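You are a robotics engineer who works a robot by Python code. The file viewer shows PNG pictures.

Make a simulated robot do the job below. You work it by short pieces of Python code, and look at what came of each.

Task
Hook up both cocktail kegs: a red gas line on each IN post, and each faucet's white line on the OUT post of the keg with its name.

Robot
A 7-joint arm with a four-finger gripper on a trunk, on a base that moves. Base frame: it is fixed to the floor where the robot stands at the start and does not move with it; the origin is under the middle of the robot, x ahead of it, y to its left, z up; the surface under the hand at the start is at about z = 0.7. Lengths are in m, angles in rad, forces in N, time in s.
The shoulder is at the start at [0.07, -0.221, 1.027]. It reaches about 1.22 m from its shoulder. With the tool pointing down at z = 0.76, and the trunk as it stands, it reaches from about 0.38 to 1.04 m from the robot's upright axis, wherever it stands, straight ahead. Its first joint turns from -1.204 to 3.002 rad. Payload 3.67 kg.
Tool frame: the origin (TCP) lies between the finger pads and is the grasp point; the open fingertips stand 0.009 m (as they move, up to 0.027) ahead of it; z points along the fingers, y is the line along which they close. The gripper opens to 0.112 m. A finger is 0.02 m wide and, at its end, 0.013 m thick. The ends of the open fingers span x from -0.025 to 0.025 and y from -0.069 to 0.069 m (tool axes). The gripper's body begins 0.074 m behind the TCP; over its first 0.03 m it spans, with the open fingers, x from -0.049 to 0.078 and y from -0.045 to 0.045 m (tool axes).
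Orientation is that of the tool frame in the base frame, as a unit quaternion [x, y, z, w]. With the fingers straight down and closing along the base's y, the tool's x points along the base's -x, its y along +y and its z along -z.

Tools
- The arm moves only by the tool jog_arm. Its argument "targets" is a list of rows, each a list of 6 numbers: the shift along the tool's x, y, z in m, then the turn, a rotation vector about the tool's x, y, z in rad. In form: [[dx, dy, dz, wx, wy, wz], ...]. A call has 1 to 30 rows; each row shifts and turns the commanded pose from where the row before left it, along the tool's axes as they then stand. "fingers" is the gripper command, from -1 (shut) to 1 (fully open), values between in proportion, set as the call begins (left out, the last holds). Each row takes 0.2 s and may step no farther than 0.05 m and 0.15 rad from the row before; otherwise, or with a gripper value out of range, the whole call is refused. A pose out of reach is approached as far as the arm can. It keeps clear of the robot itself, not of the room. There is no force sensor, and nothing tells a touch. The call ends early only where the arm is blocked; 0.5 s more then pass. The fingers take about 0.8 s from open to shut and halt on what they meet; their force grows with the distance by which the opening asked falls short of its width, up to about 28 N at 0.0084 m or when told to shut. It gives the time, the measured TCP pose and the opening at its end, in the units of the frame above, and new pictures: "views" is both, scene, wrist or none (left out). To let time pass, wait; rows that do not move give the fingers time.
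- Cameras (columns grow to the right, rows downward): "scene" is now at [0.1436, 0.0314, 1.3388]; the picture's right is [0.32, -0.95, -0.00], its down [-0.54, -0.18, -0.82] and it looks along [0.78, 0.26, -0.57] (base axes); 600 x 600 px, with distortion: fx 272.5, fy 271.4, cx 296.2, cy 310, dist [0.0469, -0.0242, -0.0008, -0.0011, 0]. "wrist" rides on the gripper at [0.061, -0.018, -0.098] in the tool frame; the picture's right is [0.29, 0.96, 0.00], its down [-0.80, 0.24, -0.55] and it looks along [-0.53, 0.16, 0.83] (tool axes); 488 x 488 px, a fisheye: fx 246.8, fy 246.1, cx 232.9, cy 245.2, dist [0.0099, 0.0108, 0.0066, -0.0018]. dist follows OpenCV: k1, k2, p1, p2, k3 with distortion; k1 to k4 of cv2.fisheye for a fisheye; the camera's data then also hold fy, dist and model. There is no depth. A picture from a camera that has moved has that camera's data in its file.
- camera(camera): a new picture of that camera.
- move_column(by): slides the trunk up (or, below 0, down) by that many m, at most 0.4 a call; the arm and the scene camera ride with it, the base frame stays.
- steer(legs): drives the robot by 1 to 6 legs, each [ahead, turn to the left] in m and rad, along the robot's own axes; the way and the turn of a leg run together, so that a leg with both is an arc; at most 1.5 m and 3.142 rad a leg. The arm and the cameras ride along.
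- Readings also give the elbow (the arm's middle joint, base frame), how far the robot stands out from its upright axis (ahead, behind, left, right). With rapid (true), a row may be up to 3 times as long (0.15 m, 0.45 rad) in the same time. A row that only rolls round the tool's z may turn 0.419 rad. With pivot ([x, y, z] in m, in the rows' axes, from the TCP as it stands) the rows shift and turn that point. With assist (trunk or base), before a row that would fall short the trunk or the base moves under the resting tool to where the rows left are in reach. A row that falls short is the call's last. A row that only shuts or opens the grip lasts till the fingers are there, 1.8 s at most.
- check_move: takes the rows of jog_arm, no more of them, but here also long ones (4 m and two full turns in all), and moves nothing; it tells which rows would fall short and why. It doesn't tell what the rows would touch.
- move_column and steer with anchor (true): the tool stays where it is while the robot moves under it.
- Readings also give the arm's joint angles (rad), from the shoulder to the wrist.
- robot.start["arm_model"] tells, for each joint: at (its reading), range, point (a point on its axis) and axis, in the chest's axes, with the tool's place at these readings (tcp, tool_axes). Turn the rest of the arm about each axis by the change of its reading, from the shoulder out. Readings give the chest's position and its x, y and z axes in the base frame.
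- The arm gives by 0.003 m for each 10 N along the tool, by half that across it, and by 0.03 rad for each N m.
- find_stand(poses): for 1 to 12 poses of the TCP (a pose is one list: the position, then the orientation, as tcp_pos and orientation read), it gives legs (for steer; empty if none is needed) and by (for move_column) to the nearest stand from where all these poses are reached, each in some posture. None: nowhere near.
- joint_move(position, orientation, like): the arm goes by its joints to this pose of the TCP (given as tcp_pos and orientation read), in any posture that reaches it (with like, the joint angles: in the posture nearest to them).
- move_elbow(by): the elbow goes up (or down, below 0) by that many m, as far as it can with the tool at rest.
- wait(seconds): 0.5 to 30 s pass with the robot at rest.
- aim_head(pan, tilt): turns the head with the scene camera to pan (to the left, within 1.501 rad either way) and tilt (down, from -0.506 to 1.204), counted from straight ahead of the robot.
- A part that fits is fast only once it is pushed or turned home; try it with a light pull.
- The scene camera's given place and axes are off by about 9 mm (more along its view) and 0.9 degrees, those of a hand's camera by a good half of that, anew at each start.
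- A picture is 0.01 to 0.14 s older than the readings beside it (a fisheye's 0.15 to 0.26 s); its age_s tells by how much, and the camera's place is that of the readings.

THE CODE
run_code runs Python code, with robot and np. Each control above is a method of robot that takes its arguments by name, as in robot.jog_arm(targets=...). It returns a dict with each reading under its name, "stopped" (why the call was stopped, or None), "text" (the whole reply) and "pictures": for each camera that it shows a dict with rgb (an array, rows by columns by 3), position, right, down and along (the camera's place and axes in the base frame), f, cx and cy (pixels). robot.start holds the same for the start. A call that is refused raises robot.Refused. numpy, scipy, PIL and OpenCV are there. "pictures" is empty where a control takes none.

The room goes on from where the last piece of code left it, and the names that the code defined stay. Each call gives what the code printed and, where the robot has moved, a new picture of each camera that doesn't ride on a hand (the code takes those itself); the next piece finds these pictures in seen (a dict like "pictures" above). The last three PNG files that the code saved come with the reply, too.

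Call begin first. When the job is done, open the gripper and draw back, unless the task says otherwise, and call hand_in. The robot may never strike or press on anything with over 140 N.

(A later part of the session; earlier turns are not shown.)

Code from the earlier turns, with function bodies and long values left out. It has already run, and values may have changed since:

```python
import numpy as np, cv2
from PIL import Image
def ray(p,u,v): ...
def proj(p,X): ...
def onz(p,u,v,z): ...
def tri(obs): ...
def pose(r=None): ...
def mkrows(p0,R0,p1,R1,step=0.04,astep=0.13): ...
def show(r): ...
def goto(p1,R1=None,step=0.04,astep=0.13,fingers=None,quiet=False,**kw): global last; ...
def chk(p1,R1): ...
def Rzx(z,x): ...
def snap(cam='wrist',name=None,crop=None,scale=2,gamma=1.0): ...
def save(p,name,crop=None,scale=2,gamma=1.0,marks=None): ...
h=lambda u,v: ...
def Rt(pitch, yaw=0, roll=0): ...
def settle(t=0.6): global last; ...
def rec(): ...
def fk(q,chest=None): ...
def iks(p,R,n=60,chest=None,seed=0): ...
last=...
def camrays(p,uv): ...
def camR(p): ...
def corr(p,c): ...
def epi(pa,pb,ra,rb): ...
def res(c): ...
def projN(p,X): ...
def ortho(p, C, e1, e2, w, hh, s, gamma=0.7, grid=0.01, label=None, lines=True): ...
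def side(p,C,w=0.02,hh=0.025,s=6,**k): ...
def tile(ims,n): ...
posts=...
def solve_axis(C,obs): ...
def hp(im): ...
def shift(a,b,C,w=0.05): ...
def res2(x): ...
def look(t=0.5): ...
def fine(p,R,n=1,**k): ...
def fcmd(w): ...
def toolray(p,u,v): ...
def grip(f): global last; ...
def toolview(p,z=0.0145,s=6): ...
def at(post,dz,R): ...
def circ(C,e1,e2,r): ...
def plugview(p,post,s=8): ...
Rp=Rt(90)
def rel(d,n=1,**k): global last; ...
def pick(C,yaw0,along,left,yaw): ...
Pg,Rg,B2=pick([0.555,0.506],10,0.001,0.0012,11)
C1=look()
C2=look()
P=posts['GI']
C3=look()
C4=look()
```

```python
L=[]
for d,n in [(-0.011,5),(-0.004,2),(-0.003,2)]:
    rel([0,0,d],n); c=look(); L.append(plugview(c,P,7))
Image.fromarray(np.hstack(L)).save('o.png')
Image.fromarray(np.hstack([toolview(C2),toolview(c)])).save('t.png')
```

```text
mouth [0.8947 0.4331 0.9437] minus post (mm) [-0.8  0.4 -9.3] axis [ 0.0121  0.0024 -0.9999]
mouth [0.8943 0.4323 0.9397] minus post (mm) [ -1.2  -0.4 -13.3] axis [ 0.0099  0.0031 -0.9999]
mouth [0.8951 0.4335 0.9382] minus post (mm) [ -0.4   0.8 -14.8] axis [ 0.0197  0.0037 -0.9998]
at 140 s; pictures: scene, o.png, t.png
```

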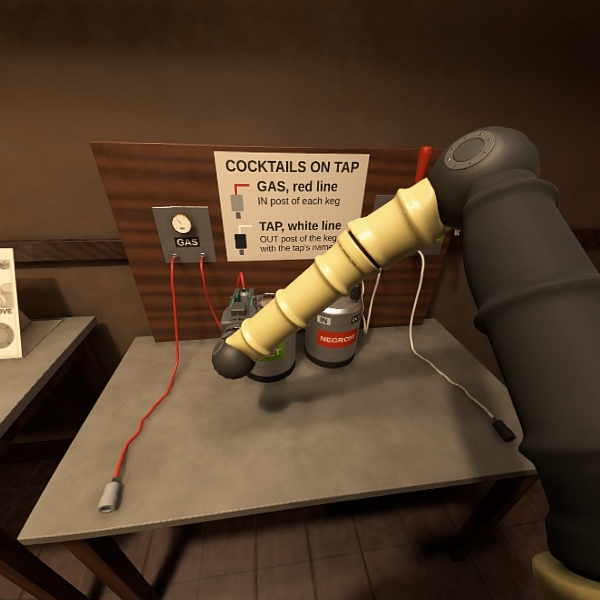

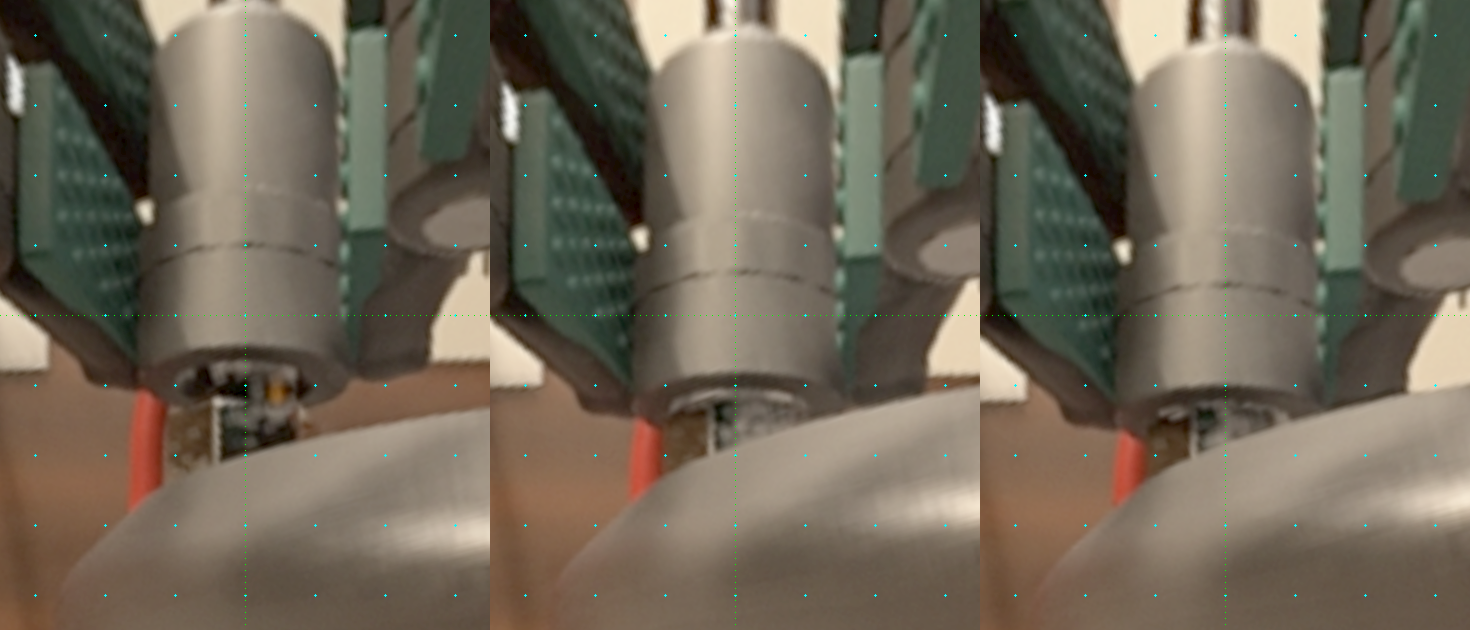

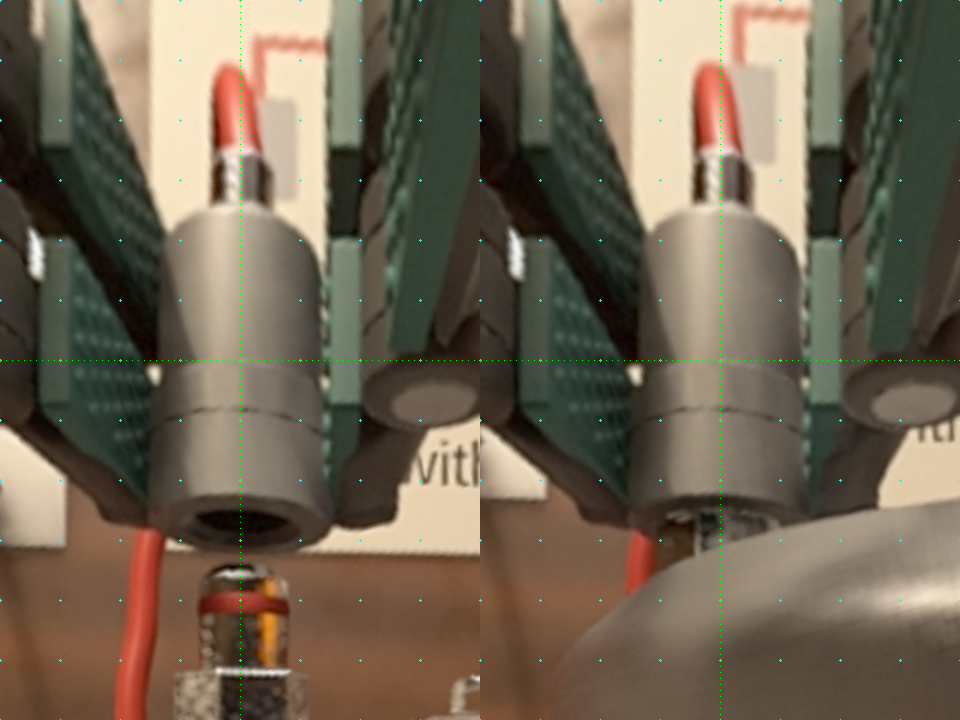

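```python
L=[]
for d,n in [(-0.002,1),(0.013,6),(-0.0035,2)]:
    rel([0,0,d],n); c=look(); L.append(plugview(c,P,7))
Image.fromarray(np.hstack(L)).save('o.png')
```

```text
mouth [0.8953 0.4329 0.9381] minus post (mm) [ -0.3   0.2 -14.9] axis [ 0.0235  0.0035 -0.9997]
mouth [0.8942 0.4325 0.9401] minus post (mm) [ -1.3  -0.2 -12.9] axis [-0.0049  0.0013 -1.    ]
mouth [0.8946 0.4328 0.9395] minus post (mm) [ -0.9   0.1 -13.5] axis [-0.0013  0.0035 -1.    ]
at 144 s; pictures: scene, o.png
```

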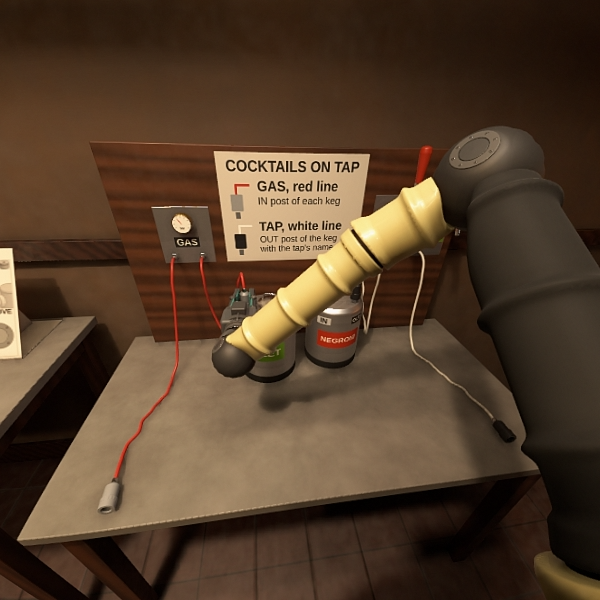

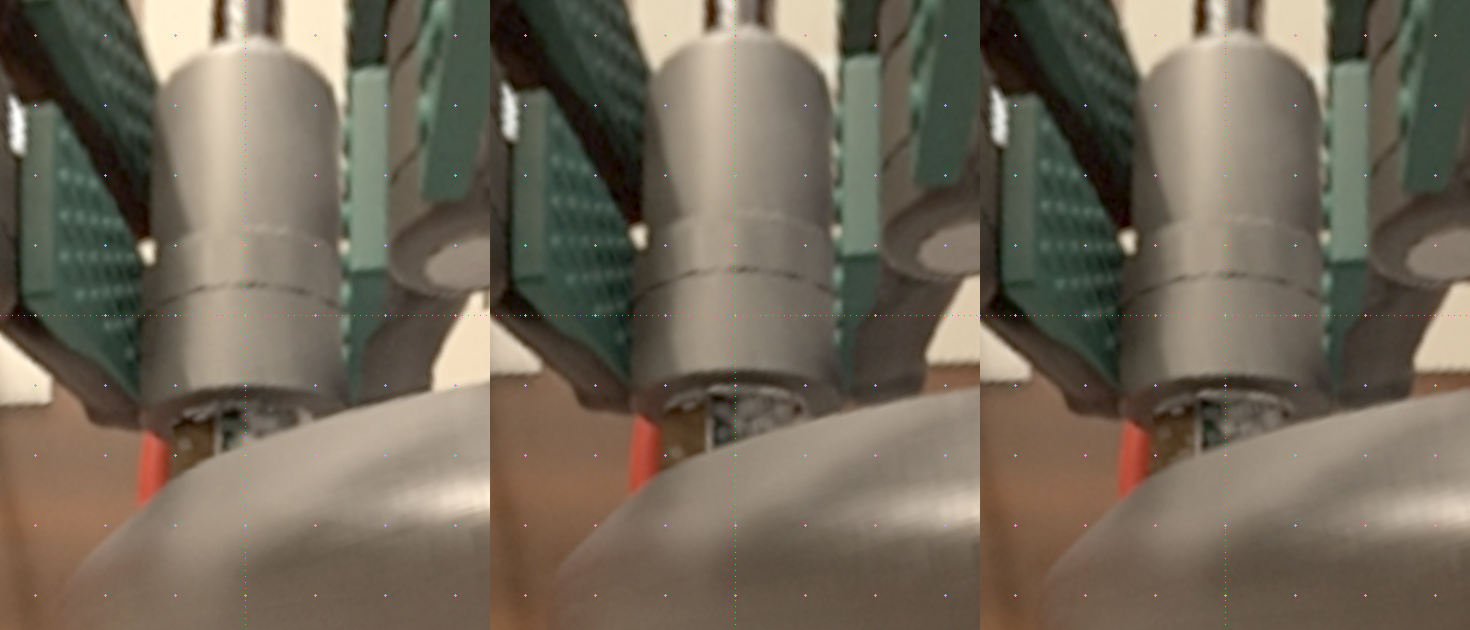

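```python
grip(fcmd(0.06))
rel([-0.07,0,0],5); rel([0,0,0.04],2); E2=look()
Image.fromarray(side(E2,posts['GI'],0.06,0.07,5)).save('o.png')
goto([0.76,0.3,1.0],Rt(70))
goto([0.68,-0.05,0.92],Rt(20),step=0.035)
goto([0.64,-0.215,0.82],Rt(0,5),step=0.035); A1=look()
goto([0.63,-0.215,0.775],Rt(0,5)); A2=look()
ax=Rt(0,5).as_matrix()
Image.fromarray(tile([ortho(a,[0.63,-0.215,0.7145],-ax[:,1],-ax[:,0],0.04,0.05,6) for a in (A1,A2)],2)).save('t.png')
```

```text
t 148.8 tcp [0.7601 0.3007 0.9981] z [ 0.939   0.0033 -0.3438] x [-0.3438  0.0023 -0.939 ] open 0.0595 stopped None
   q [2.381, 0.471, 0.852, 2.382, 0.62, 1.302, -0.956] elbow [0.4909, -0.0876, 1.3578] base [0.0837, 0.3559, -0.017] chest z 1.0266
t 151.6 tcp [ 0.6789 -0.0468  0.9208] z [ 0.3445  0.0043 -0.9388] x [-0.9388 -0.0013 -0.3445] open 0.0595 stopped None
   q [2.679, 1.288, 0.574, 2.244, 1.571, 1.241, -2.3] elbow [0.2373, -0.3623, 1.1576] base [0.0837, 0.3559, -0.017] chest z 1.0268
t 153.9 tcp [ 0.6394 -0.2216  0.8207] z [-0.0079 -0.0023 -1.    ] x [-0.9966 -0.0819  0.0081] open 0.0595 stopped None
   q [2.597, 1.517, 0.536, 1.995, 1.609, 1.55, -2.786] elbow [0.1882, -0.3897, 1.0559] base [0.0837, 0.3559, -0.017] chest z 1.0304
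t 155.4 tcp [ 0.63   -0.2128  0.7749] z [ 0.0022 -0.0039 -1.    ] x [-0.9959 -0.0899 -0.0018] open 0.0595 stopped None
   q [2.555, 1.539, 0.497, 2.023, 1.552, 1.477, -2.777] elbow [0.1829, -0.3902, 1.0433] base [0.0837, 0.3559, -0.017] chest z 1.0316
at 156 s; pictures: scene, o.png, t.png
```

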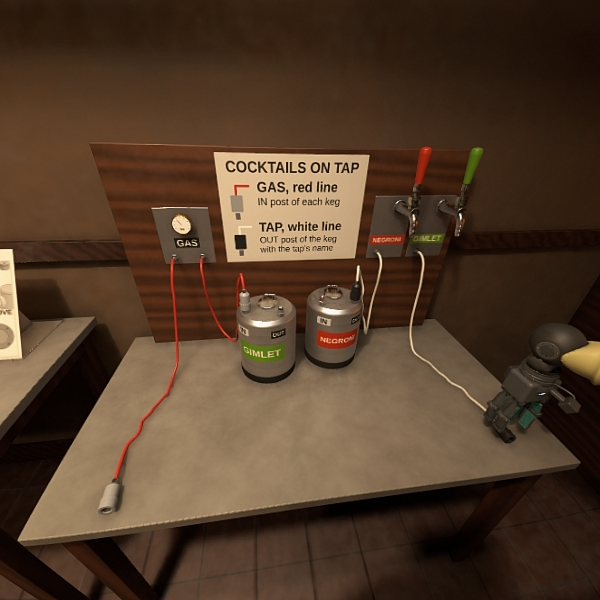

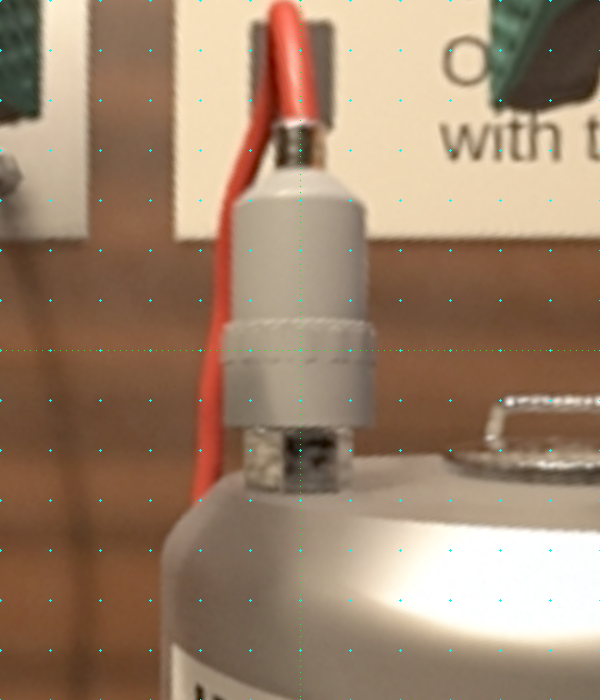

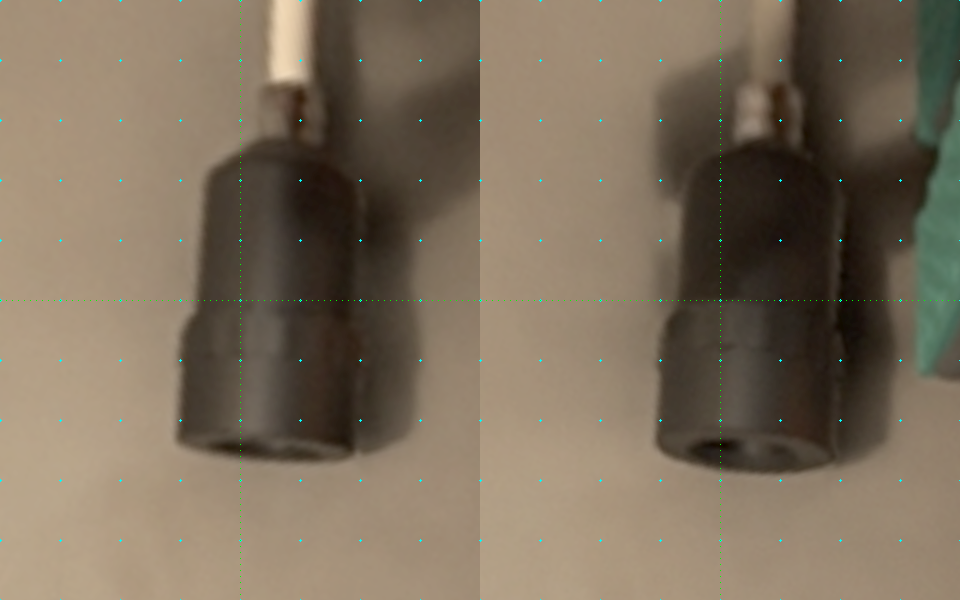

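```python
Pg,Rg,B2=pick([0.63,-0.215],5,0.0040,-0.0062,1.1)
```

```text
t 158.5 tcp [ 0.633  -0.2233  0.7284] z [ 0.    -0.002 -1.   ] x [-0.9998 -0.018   0.    ] open 0.0595 stopped None
   q [2.494, 1.515, 0.45, 1.99, 1.531, 1.372, -2.723] elbow [0.1904, -0.3871, 1.0484] base [0.0837, 0.3559, -0.017] chest z 1.0315
t 161.3 tcp [ 0.6345 -0.223   0.7285] z [ 0.  0. -1.] x [-0.9998 -0.02   -0.    ] open 0.0279 stopped None
   q [2.494, 1.511, 0.45, 1.986, 1.536, 1.37, -2.726] elbow [0.1923, -0.386, 1.0489] base [0.0837, 0.3559, -0.017] chest z 1.0316
at 161 s; pictures: scene, t.png
```

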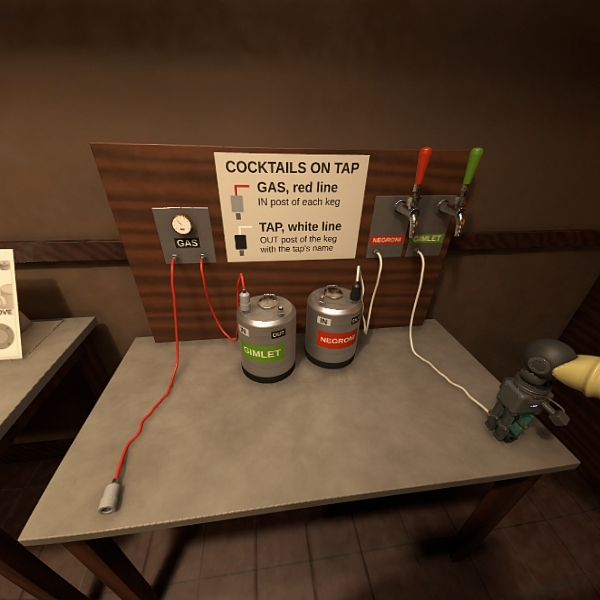

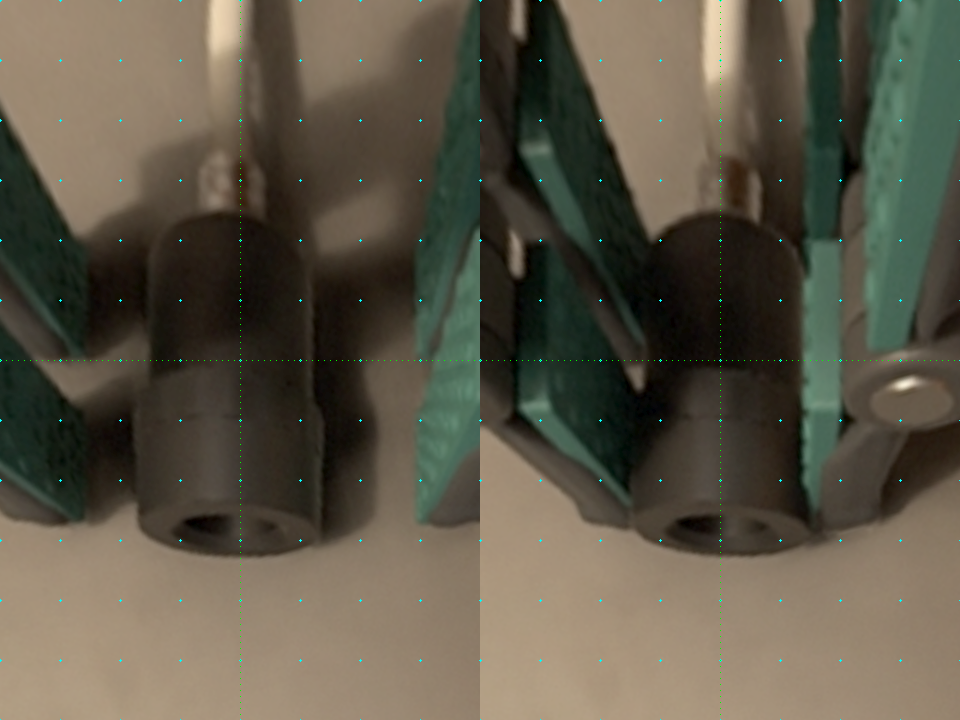

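```python
mo=np.array([0.028,0,0.0140])
goto(Pg+[0.005,0,0.06],Rg,step=0.02,quiet=True)
goto([0.70,-0.12,0.88],Rt(45),step=0.025,astep=0.08)
goto([0.79,0.05,0.97],Rt(90),step=0.025,astep=0.08)
goto([0.79,0.30,0.99],Rt(90),step=0.02,astep=0.08)
B3=look(); save(B3,'w.png',gamma=0.7)
S=snap('scene','s.png',(190,220,450,420),5,0.8)
```

```text
t 165.1 tcp [ 0.7016 -0.1193  0.879 ] z [ 0.7093  0.0018 -0.7049] x [-0.7049  0.0008 -0.7093] open 0.0279 stopped None
   q [2.574, 1.669, 0.635, 2.316, 1.031, 1.07, -2.36] elbow [0.1491, -0.3881, 0.989] base [0.0837, 0.3559, -0.017] chest z 1.0272
t 167.7 tcp [0.7901 0.0491 0.9685] z [ 1.      0.     -0.0028] x [-0.0028  0.0028 -1.    ] open 0.0279 stopped None
   q [2.21, 1.152, 0.695, 2.395, -0.202, 1.154, -1.166] elbow [0.345, -0.3388, 1.1458] base [0.0836, 0.3559, -0.017] chest z 1.0272
t 170.9 tcp [0.7908 0.3    0.9889] z [1.     0.0057 0.0028] x [ 0.0028 -0.0028 -1.    ] open 0.0279 stopped None
   q [2.042, 0.553, 0.977, 2.346, 0.105, 1.627, -1.068] elbow [0.5587, -0.1237, 1.2201] base [0.0837, 0.3559, -0.017] chest z 1.0288
at 171 s; pictures: scene, w.png, s.png
```

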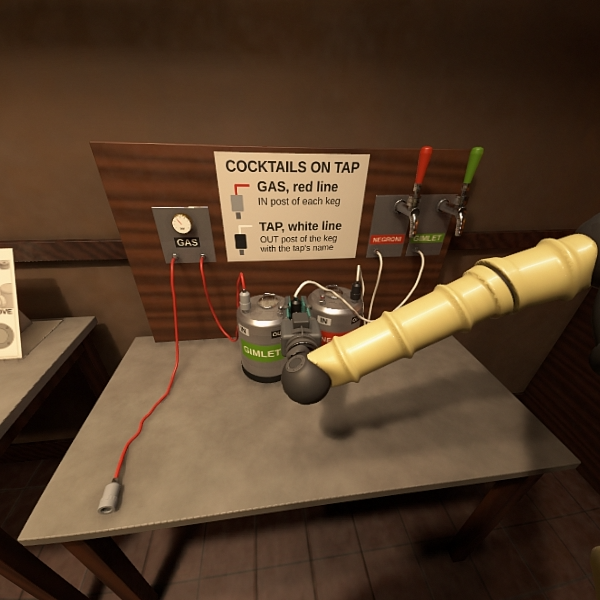

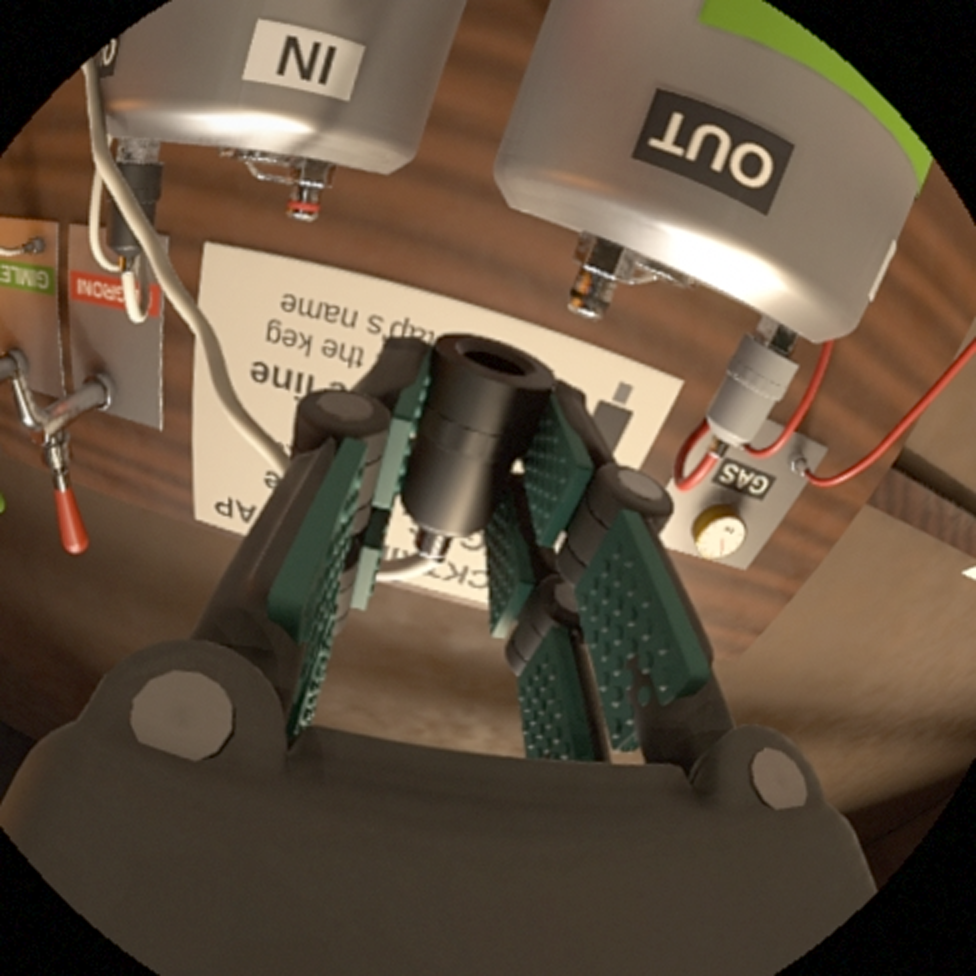

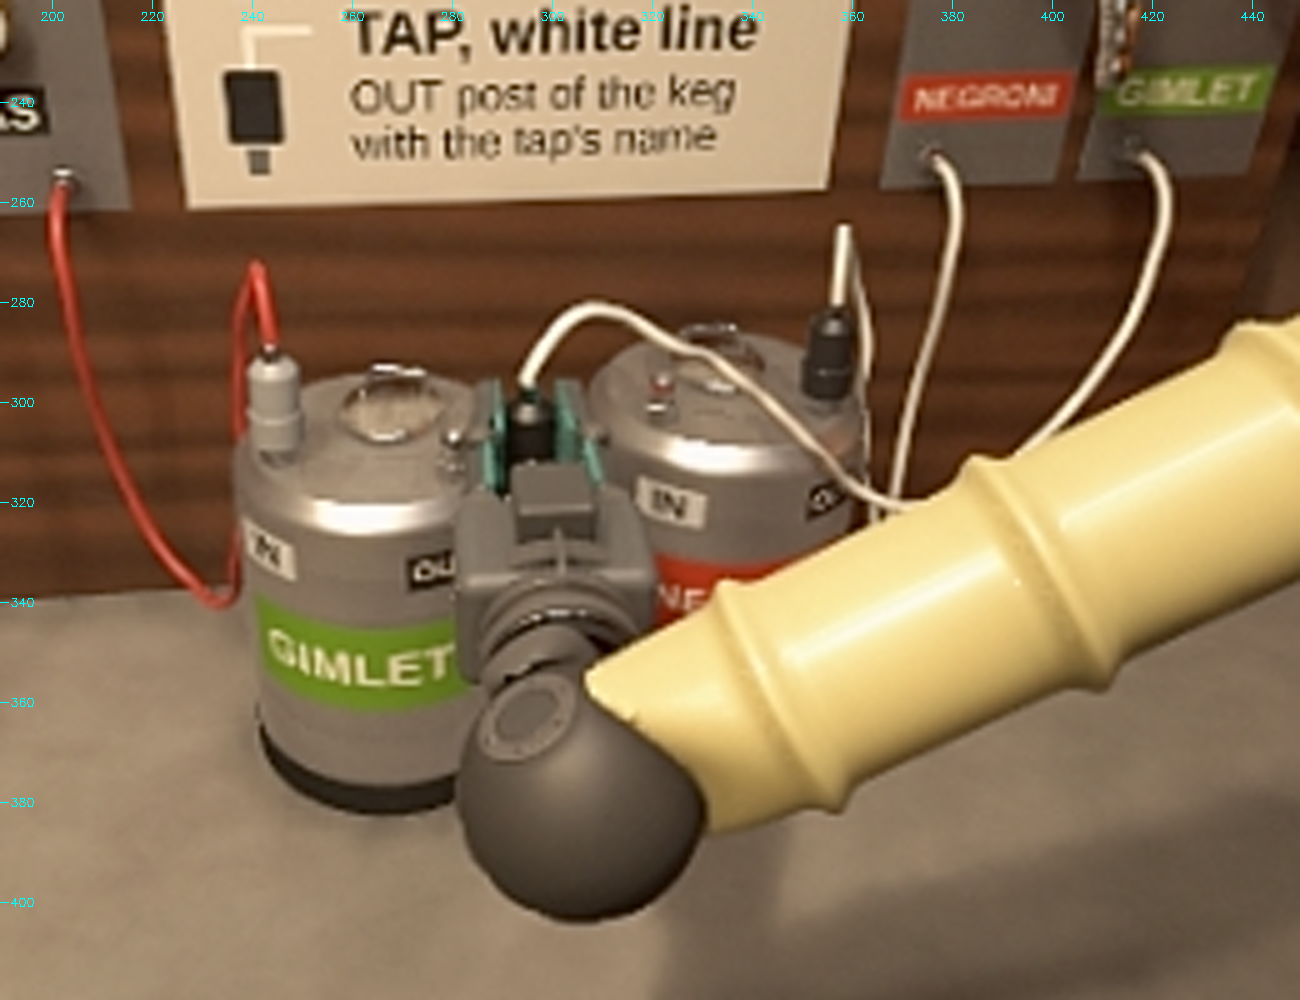

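```python
P=posts['GO']
goto([0.80,0.334,1.005],Rp,step=0.015,quiet=True)
goto(at(P,0.025,Rp),Rp,step=0.015); C1=look()
fine(at(P,0.010,Rp),Rp,step=0.01)
C2=look()
save(C2,'w.png',gamma=0.7); Image.fromarray(np.hstack([plugview(C1,P),plugview(C2,P)])).save('o.png')
Image.fromarray(np.hstack([toolview(B2),toolview(C2)])).save('t.png')
```

```text
t 174.0 tcp [0.86   0.3339 1.0069] z [1.     0.0014 0.    ] x [-0.      0.0014 -1.    ] open 0.0279 stopped None
   q [2.03, 0.49, 1.028, 2.171, 0.157, 1.517, -1.098] elbow [0.5775, -0.0941, 1.2199] base [0.0837, 0.3559, -0.017] chest z 1.029
t 176.5 tcp [0.8603 0.3337 0.9903] z [ 1.      0.0028 -0.0028] x [-0.0028 -0.0057 -1.    ] open 0.0279 stopped None
   q [2.012, 0.482, 1.009, 2.169, 0.131, 1.524, -1.082] elbow [0.5786, -0.0874, 1.2148] base [0.0837, 0.3559, -0.017] chest z 1.029
mouth [0.8746 0.3339 0.9782] minus post (mm) [ 0.8 -0.7 25.2] axis [-0.0022  0.0013 -1.    ]
mouth [0.8744 0.334  0.9621] minus post (mm) [ 0.6 -0.6  9.1] axis [-0.005  -0.0039 -1.    ]
at 177 s; pictures: scene, w.png, o.png, t.png
```

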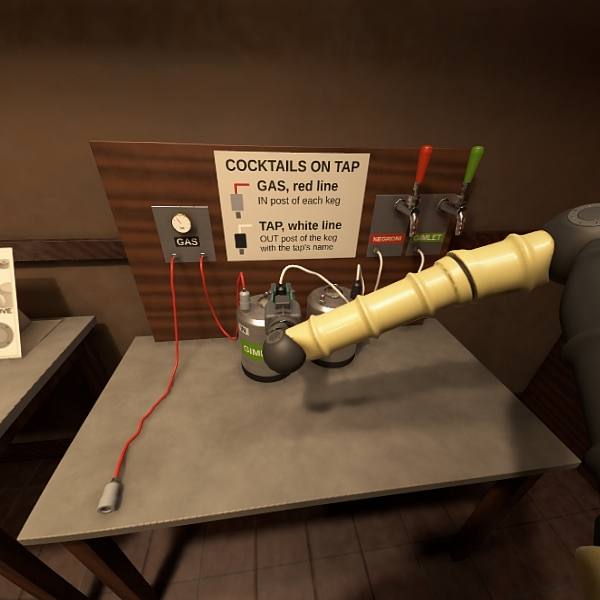

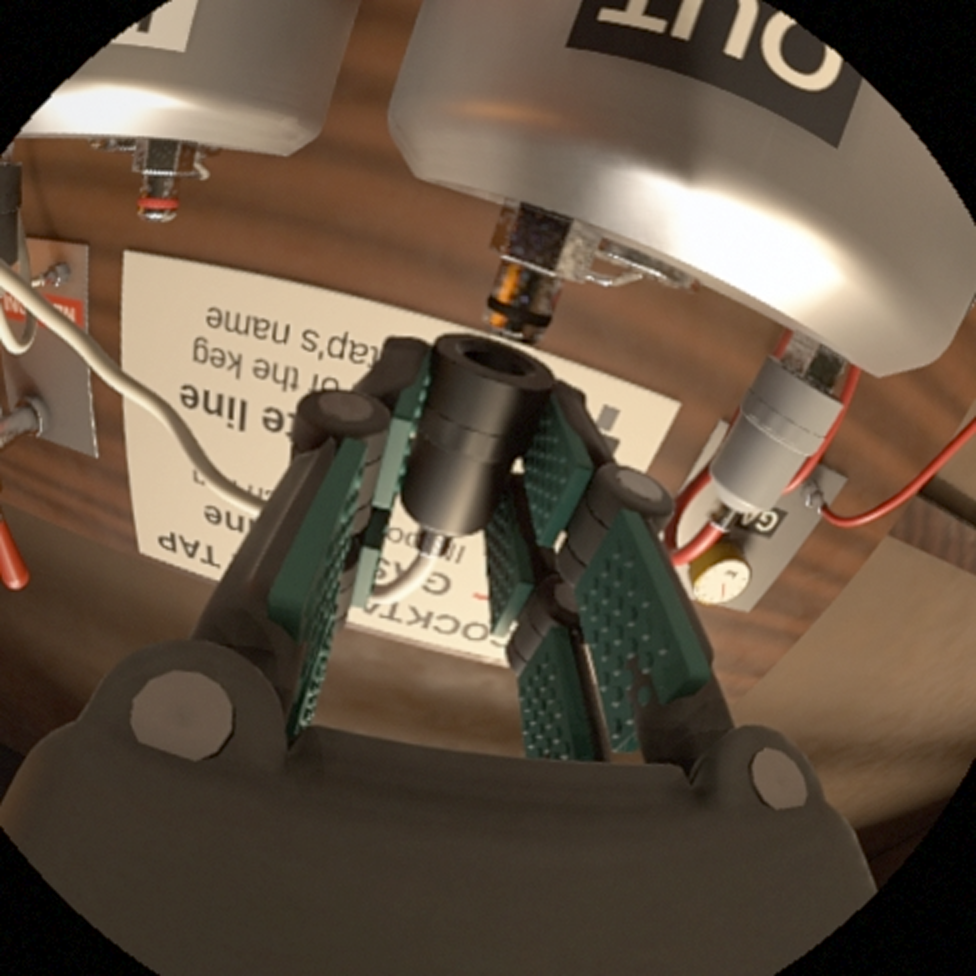

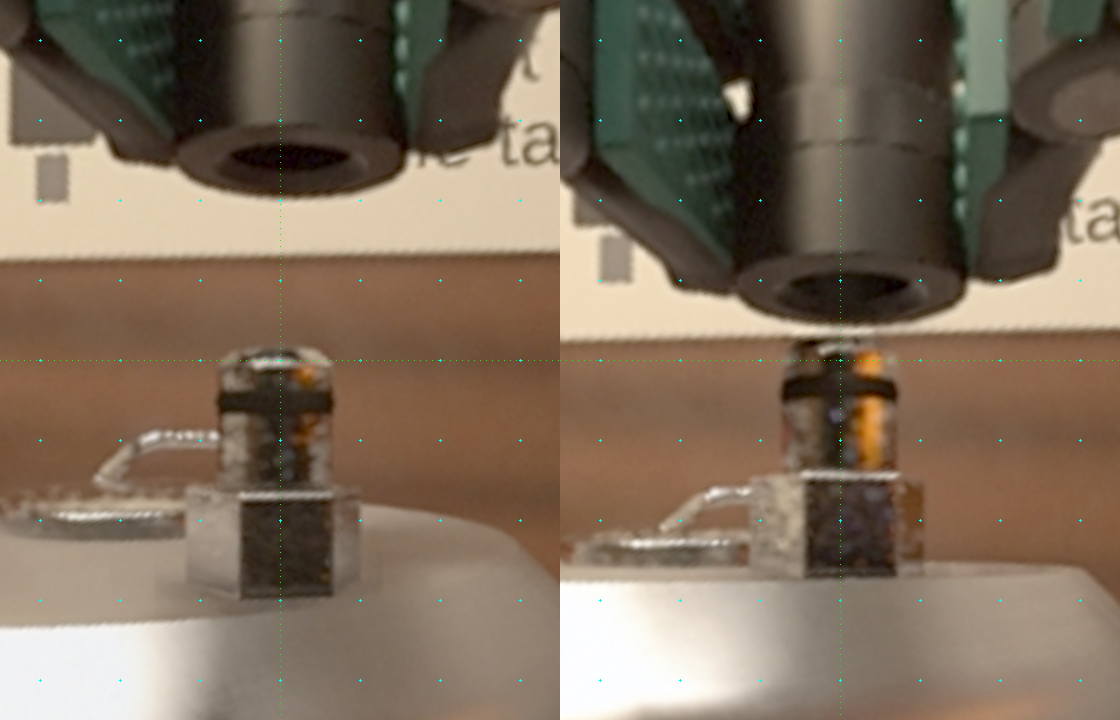

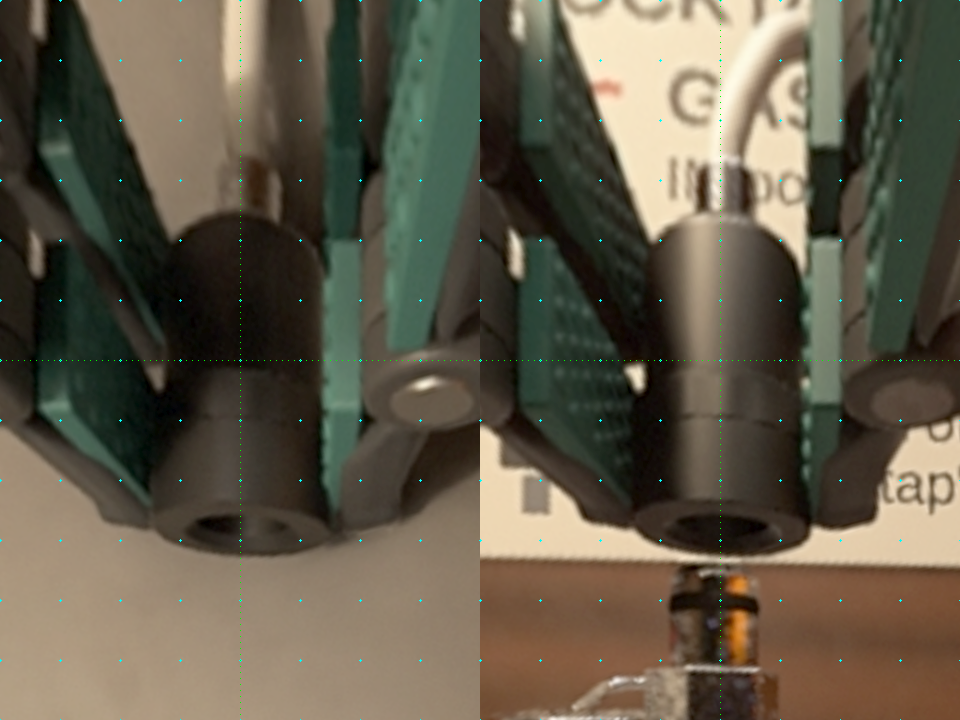

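```python
rel([-0.0005,0.0013,-0.004],2); C3=look()
rel([0,0,-0.009],4); C4=look()
Image.fromarray(np.hstack([plugview(C3,P),plugview(C4,P)])).save('o.png')
```

```text
mouth [0.8734 0.3355 0.9589] minus post (mm) [-0.4  0.9  5.9] axis [-0.0027 -0.0033 -1.    ]
mouth [0.8719 0.3357 0.9493] minus post (mm) [-2.   1.1 -3.7] axis [-0.0046 -0.0056 -1.    ]
at 180 s; pictures: scene, o.png
```

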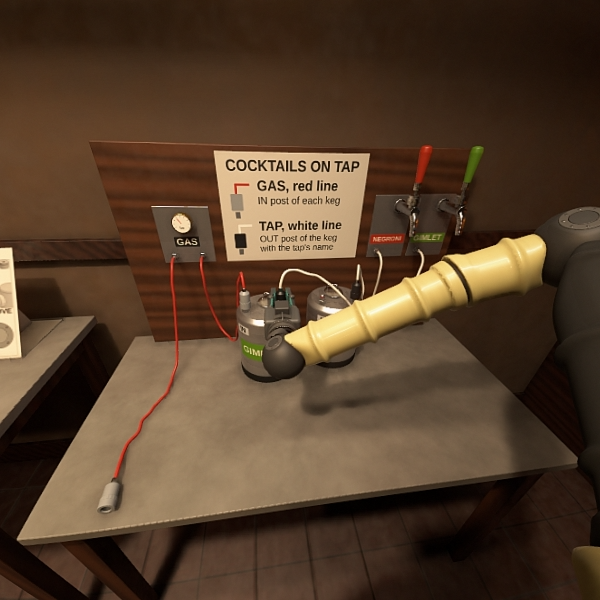

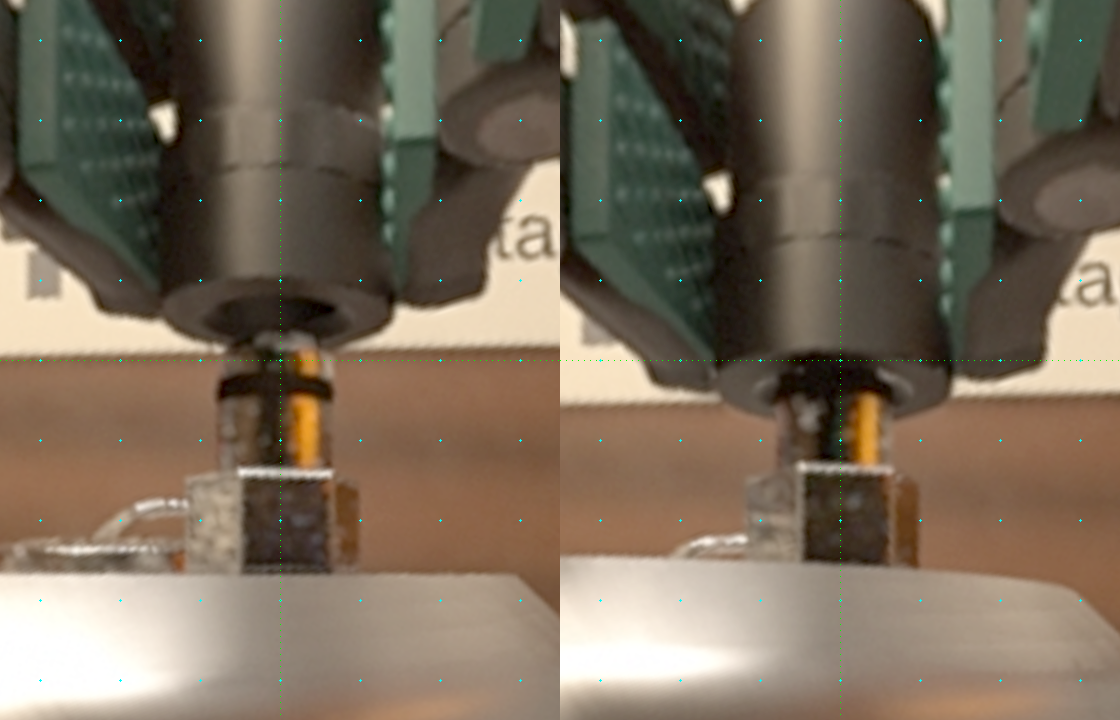

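```python
L=[]
for d,n in [(-0.011,5),(-0.005,2),(-0.003,2)]:
    rel([0,0,d],n); c=look(); L.append(plugview(c,P,7))
Image.fromarray(np.hstack(L)).save('o.png')
Image.fromarray(np.hstack([toolview(C2),toolview(c)])).save('t.png')
```

```text
mouth [0.8719 0.3356 0.9429] minus post (mm) [ -1.9   1.  -10.1] axis [ 0.0048 -0.0047 -1.    ]
mouth [0.8718 0.3352 0.9392] minus post (mm) [ -2.    0.6 -13.8] axis [ 0.0083 -0.0025 -1.    ]
mouth [0.8712 0.3361 0.9388] minus post (mm) [ -2.6   1.5 -14.2] axis [ 0.0166 -0.0014 -0.9999]
at 184 s; pictures: scene, o.png, t.png
```

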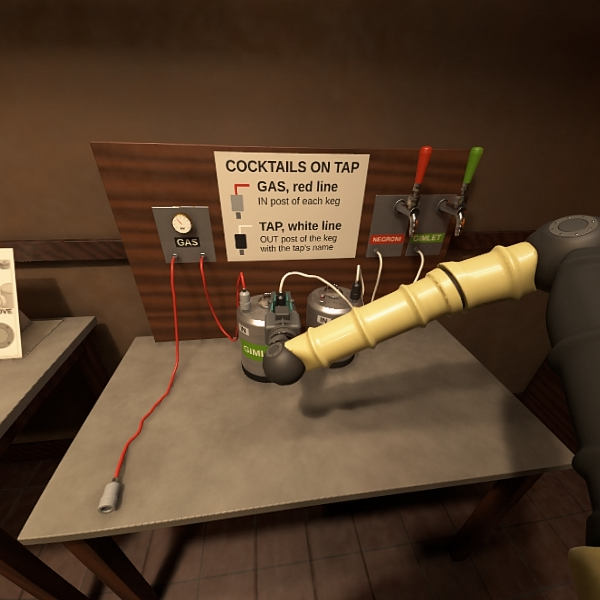

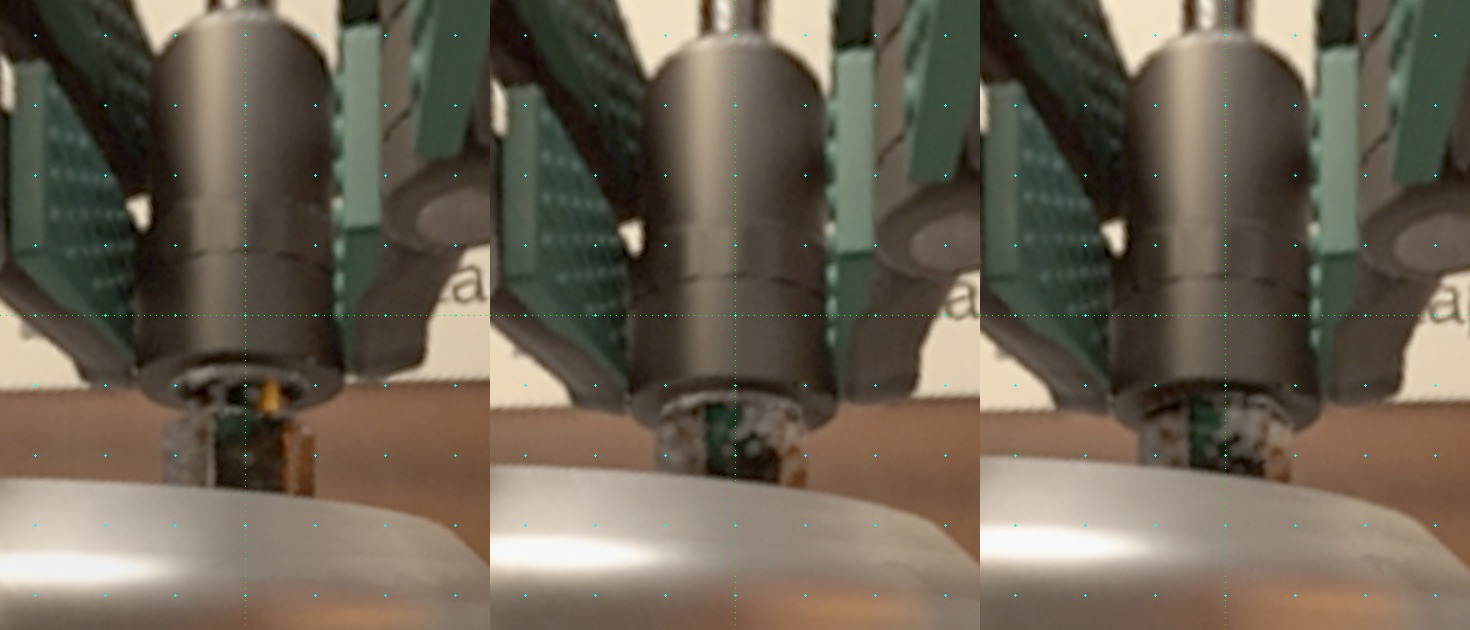

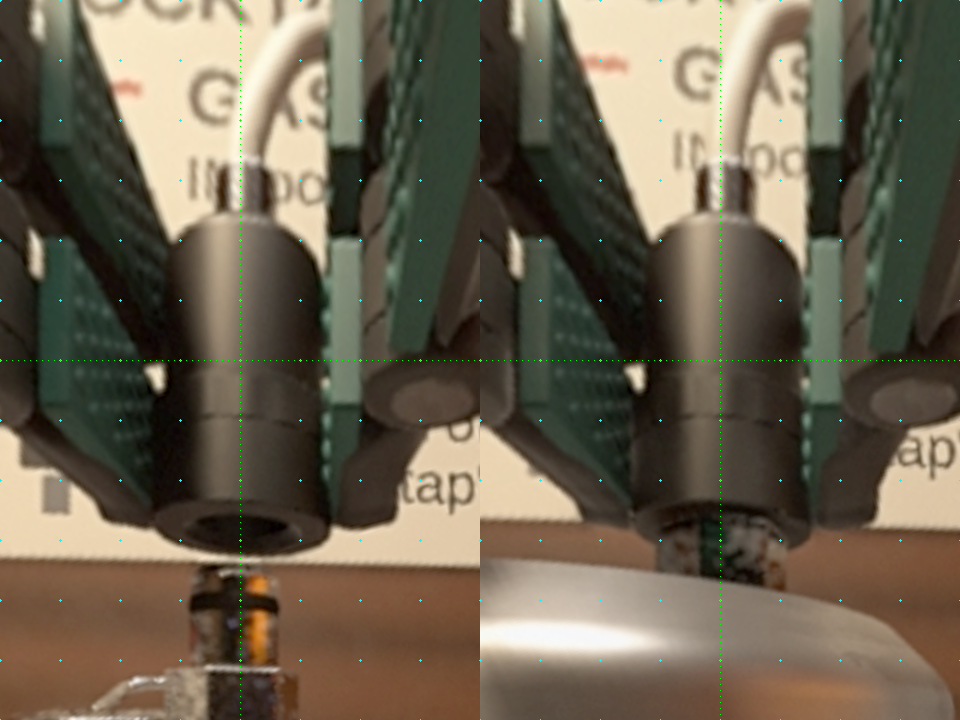

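```python
L=[]
for d,n in [(-0.001,1),(0.013,6),(-0.0035,2)]:
    rel([0,0,d],n); c=look(); L.append(plugview(c,P,7))
Image.fromarray(np.hstack(L)).save('o.png')
```

```text
mouth [0.8719 0.3357 0.9387] minus post (mm) [ -1.9   1.1 -14.3] axis [ 0.0194 -0.0024 -0.9998]
mouth [0.8723 0.3349 0.9389] minus post (mm) [ -1.5   0.3 -14.1] axis [-0.013  -0.0046 -0.9999]
mouth [0.8719 0.3349 0.9391] minus post (mm) [ -1.9   0.3 -13.9] axis [-0.0072 -0.0041 -1.    ]
at 188 s; pictures: scene, o.png
```

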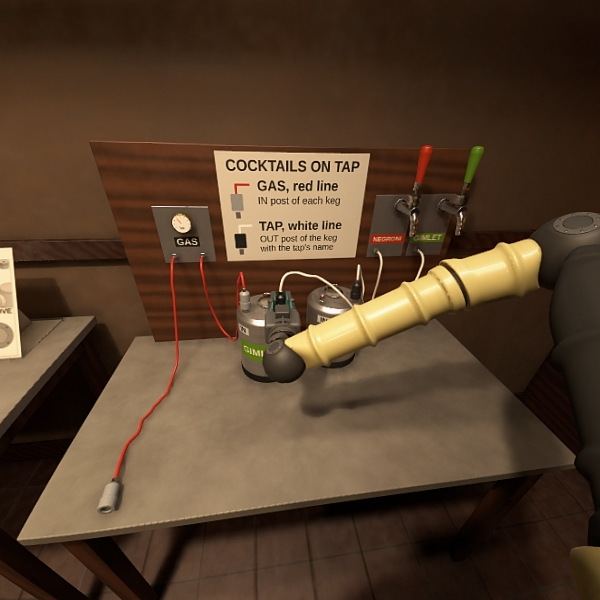

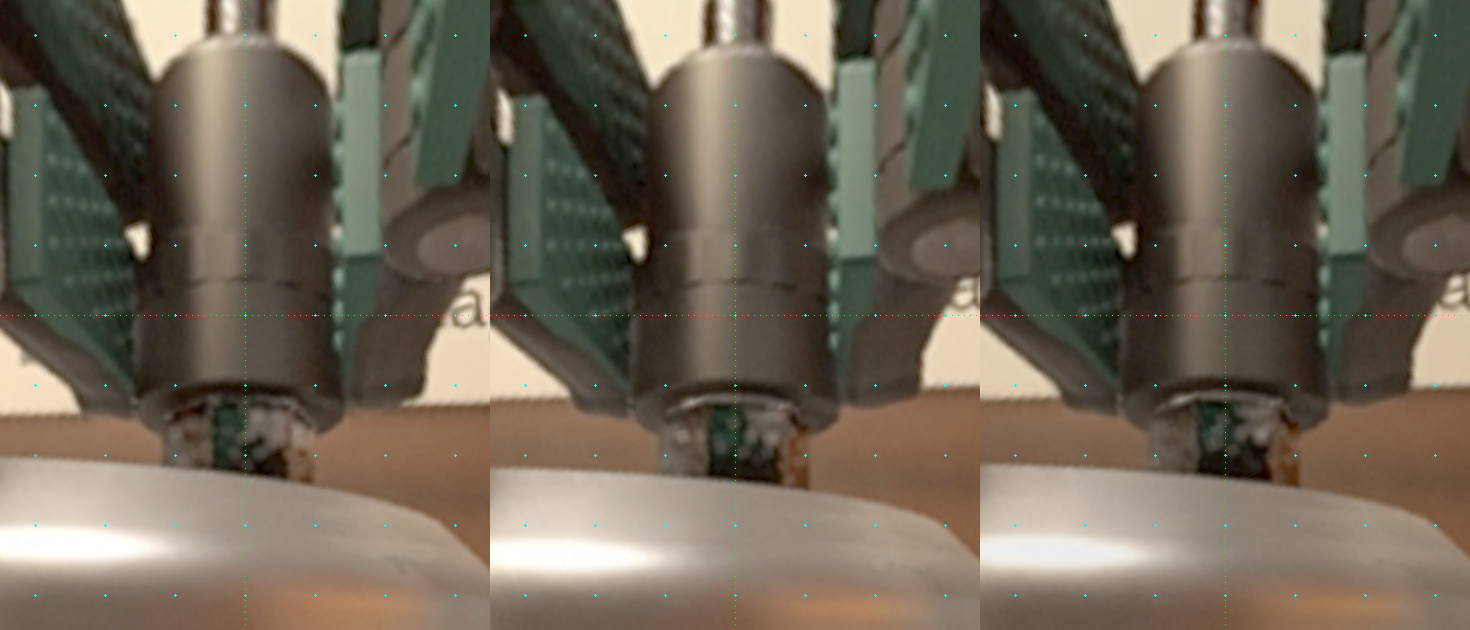

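```python
grip(fcmd(0.06))
rel([-0.07,0,0],5); rel([0,0,0.04],2); E3=look()
Image.fromarray(side(E3,posts['GO'],0.06,0.07,5)).save('o.png')
grip(1)
goto([0.78,0.21,1.0],Rt(70)); H1=look()
goto([0.82,0.21,1.13],Rt(10)); H2=look()
goto([0.82,0.13,1.13],Rt(10)); H3=look()
Image.fromarray(cv2.resize(np.hstack([H1['rgb'][::-1,::-1],H2['rgb'][::-1,::-1]]),None,fx=1.6,fy=1.6,interpolation=cv2.INTER_CUBIC)).save('w.png')
Image.fromarray(np.hstack([ortho(a,[0.93,0.21,0.99],[0,-1,0],[1,0,0],0.17,0.12,2) for a in (H2,H3)])).save('t.png')
```

```text
t 193.6 tcp [0.7814 0.2096 0.9979] z [ 0.9394 -0.0005 -0.3427] x [-0.3427 -0.0028 -0.9394] open 0.1116 stopped None
   q [2.176, 0.824, 1.021, 2.396, 0.506, 1.311, -1.3] elbow [0.4636, -0.2332, 1.2276] base [0.0837, 0.3559, -0.017] chest z 1.0289
t 196.3 tcp [0.8186 0.2082 1.1342] z [ 0.1694  0.0042 -0.9855] x [-0.9855 -0.0017 -0.1695] open 0.1116 stopped None
   q [2.32, 0.642, 1.189, 1.7, 2.021, 1.503, -2.204] elbow [0.4706, -0.1579, 1.3156] base [0.0836, 0.3559, -0.017] chest z 1.0273
t 197.6 tcp [0.8184 0.1318 1.1267] z [ 0.1734  0.0062 -0.9848] x [-0.9849 -0.0015 -0.1734] open 0.1116 stopped None
   q [2.328, 0.763, 1.162, 1.723, 1.984, 1.524, -2.293] elbow [0.4393, -0.2091, 1.2936] base [0.0837, 0.3559, -0.017] chest z 1.0273
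at 198 s; pictures: scene, o.png, w.png, t.png
```

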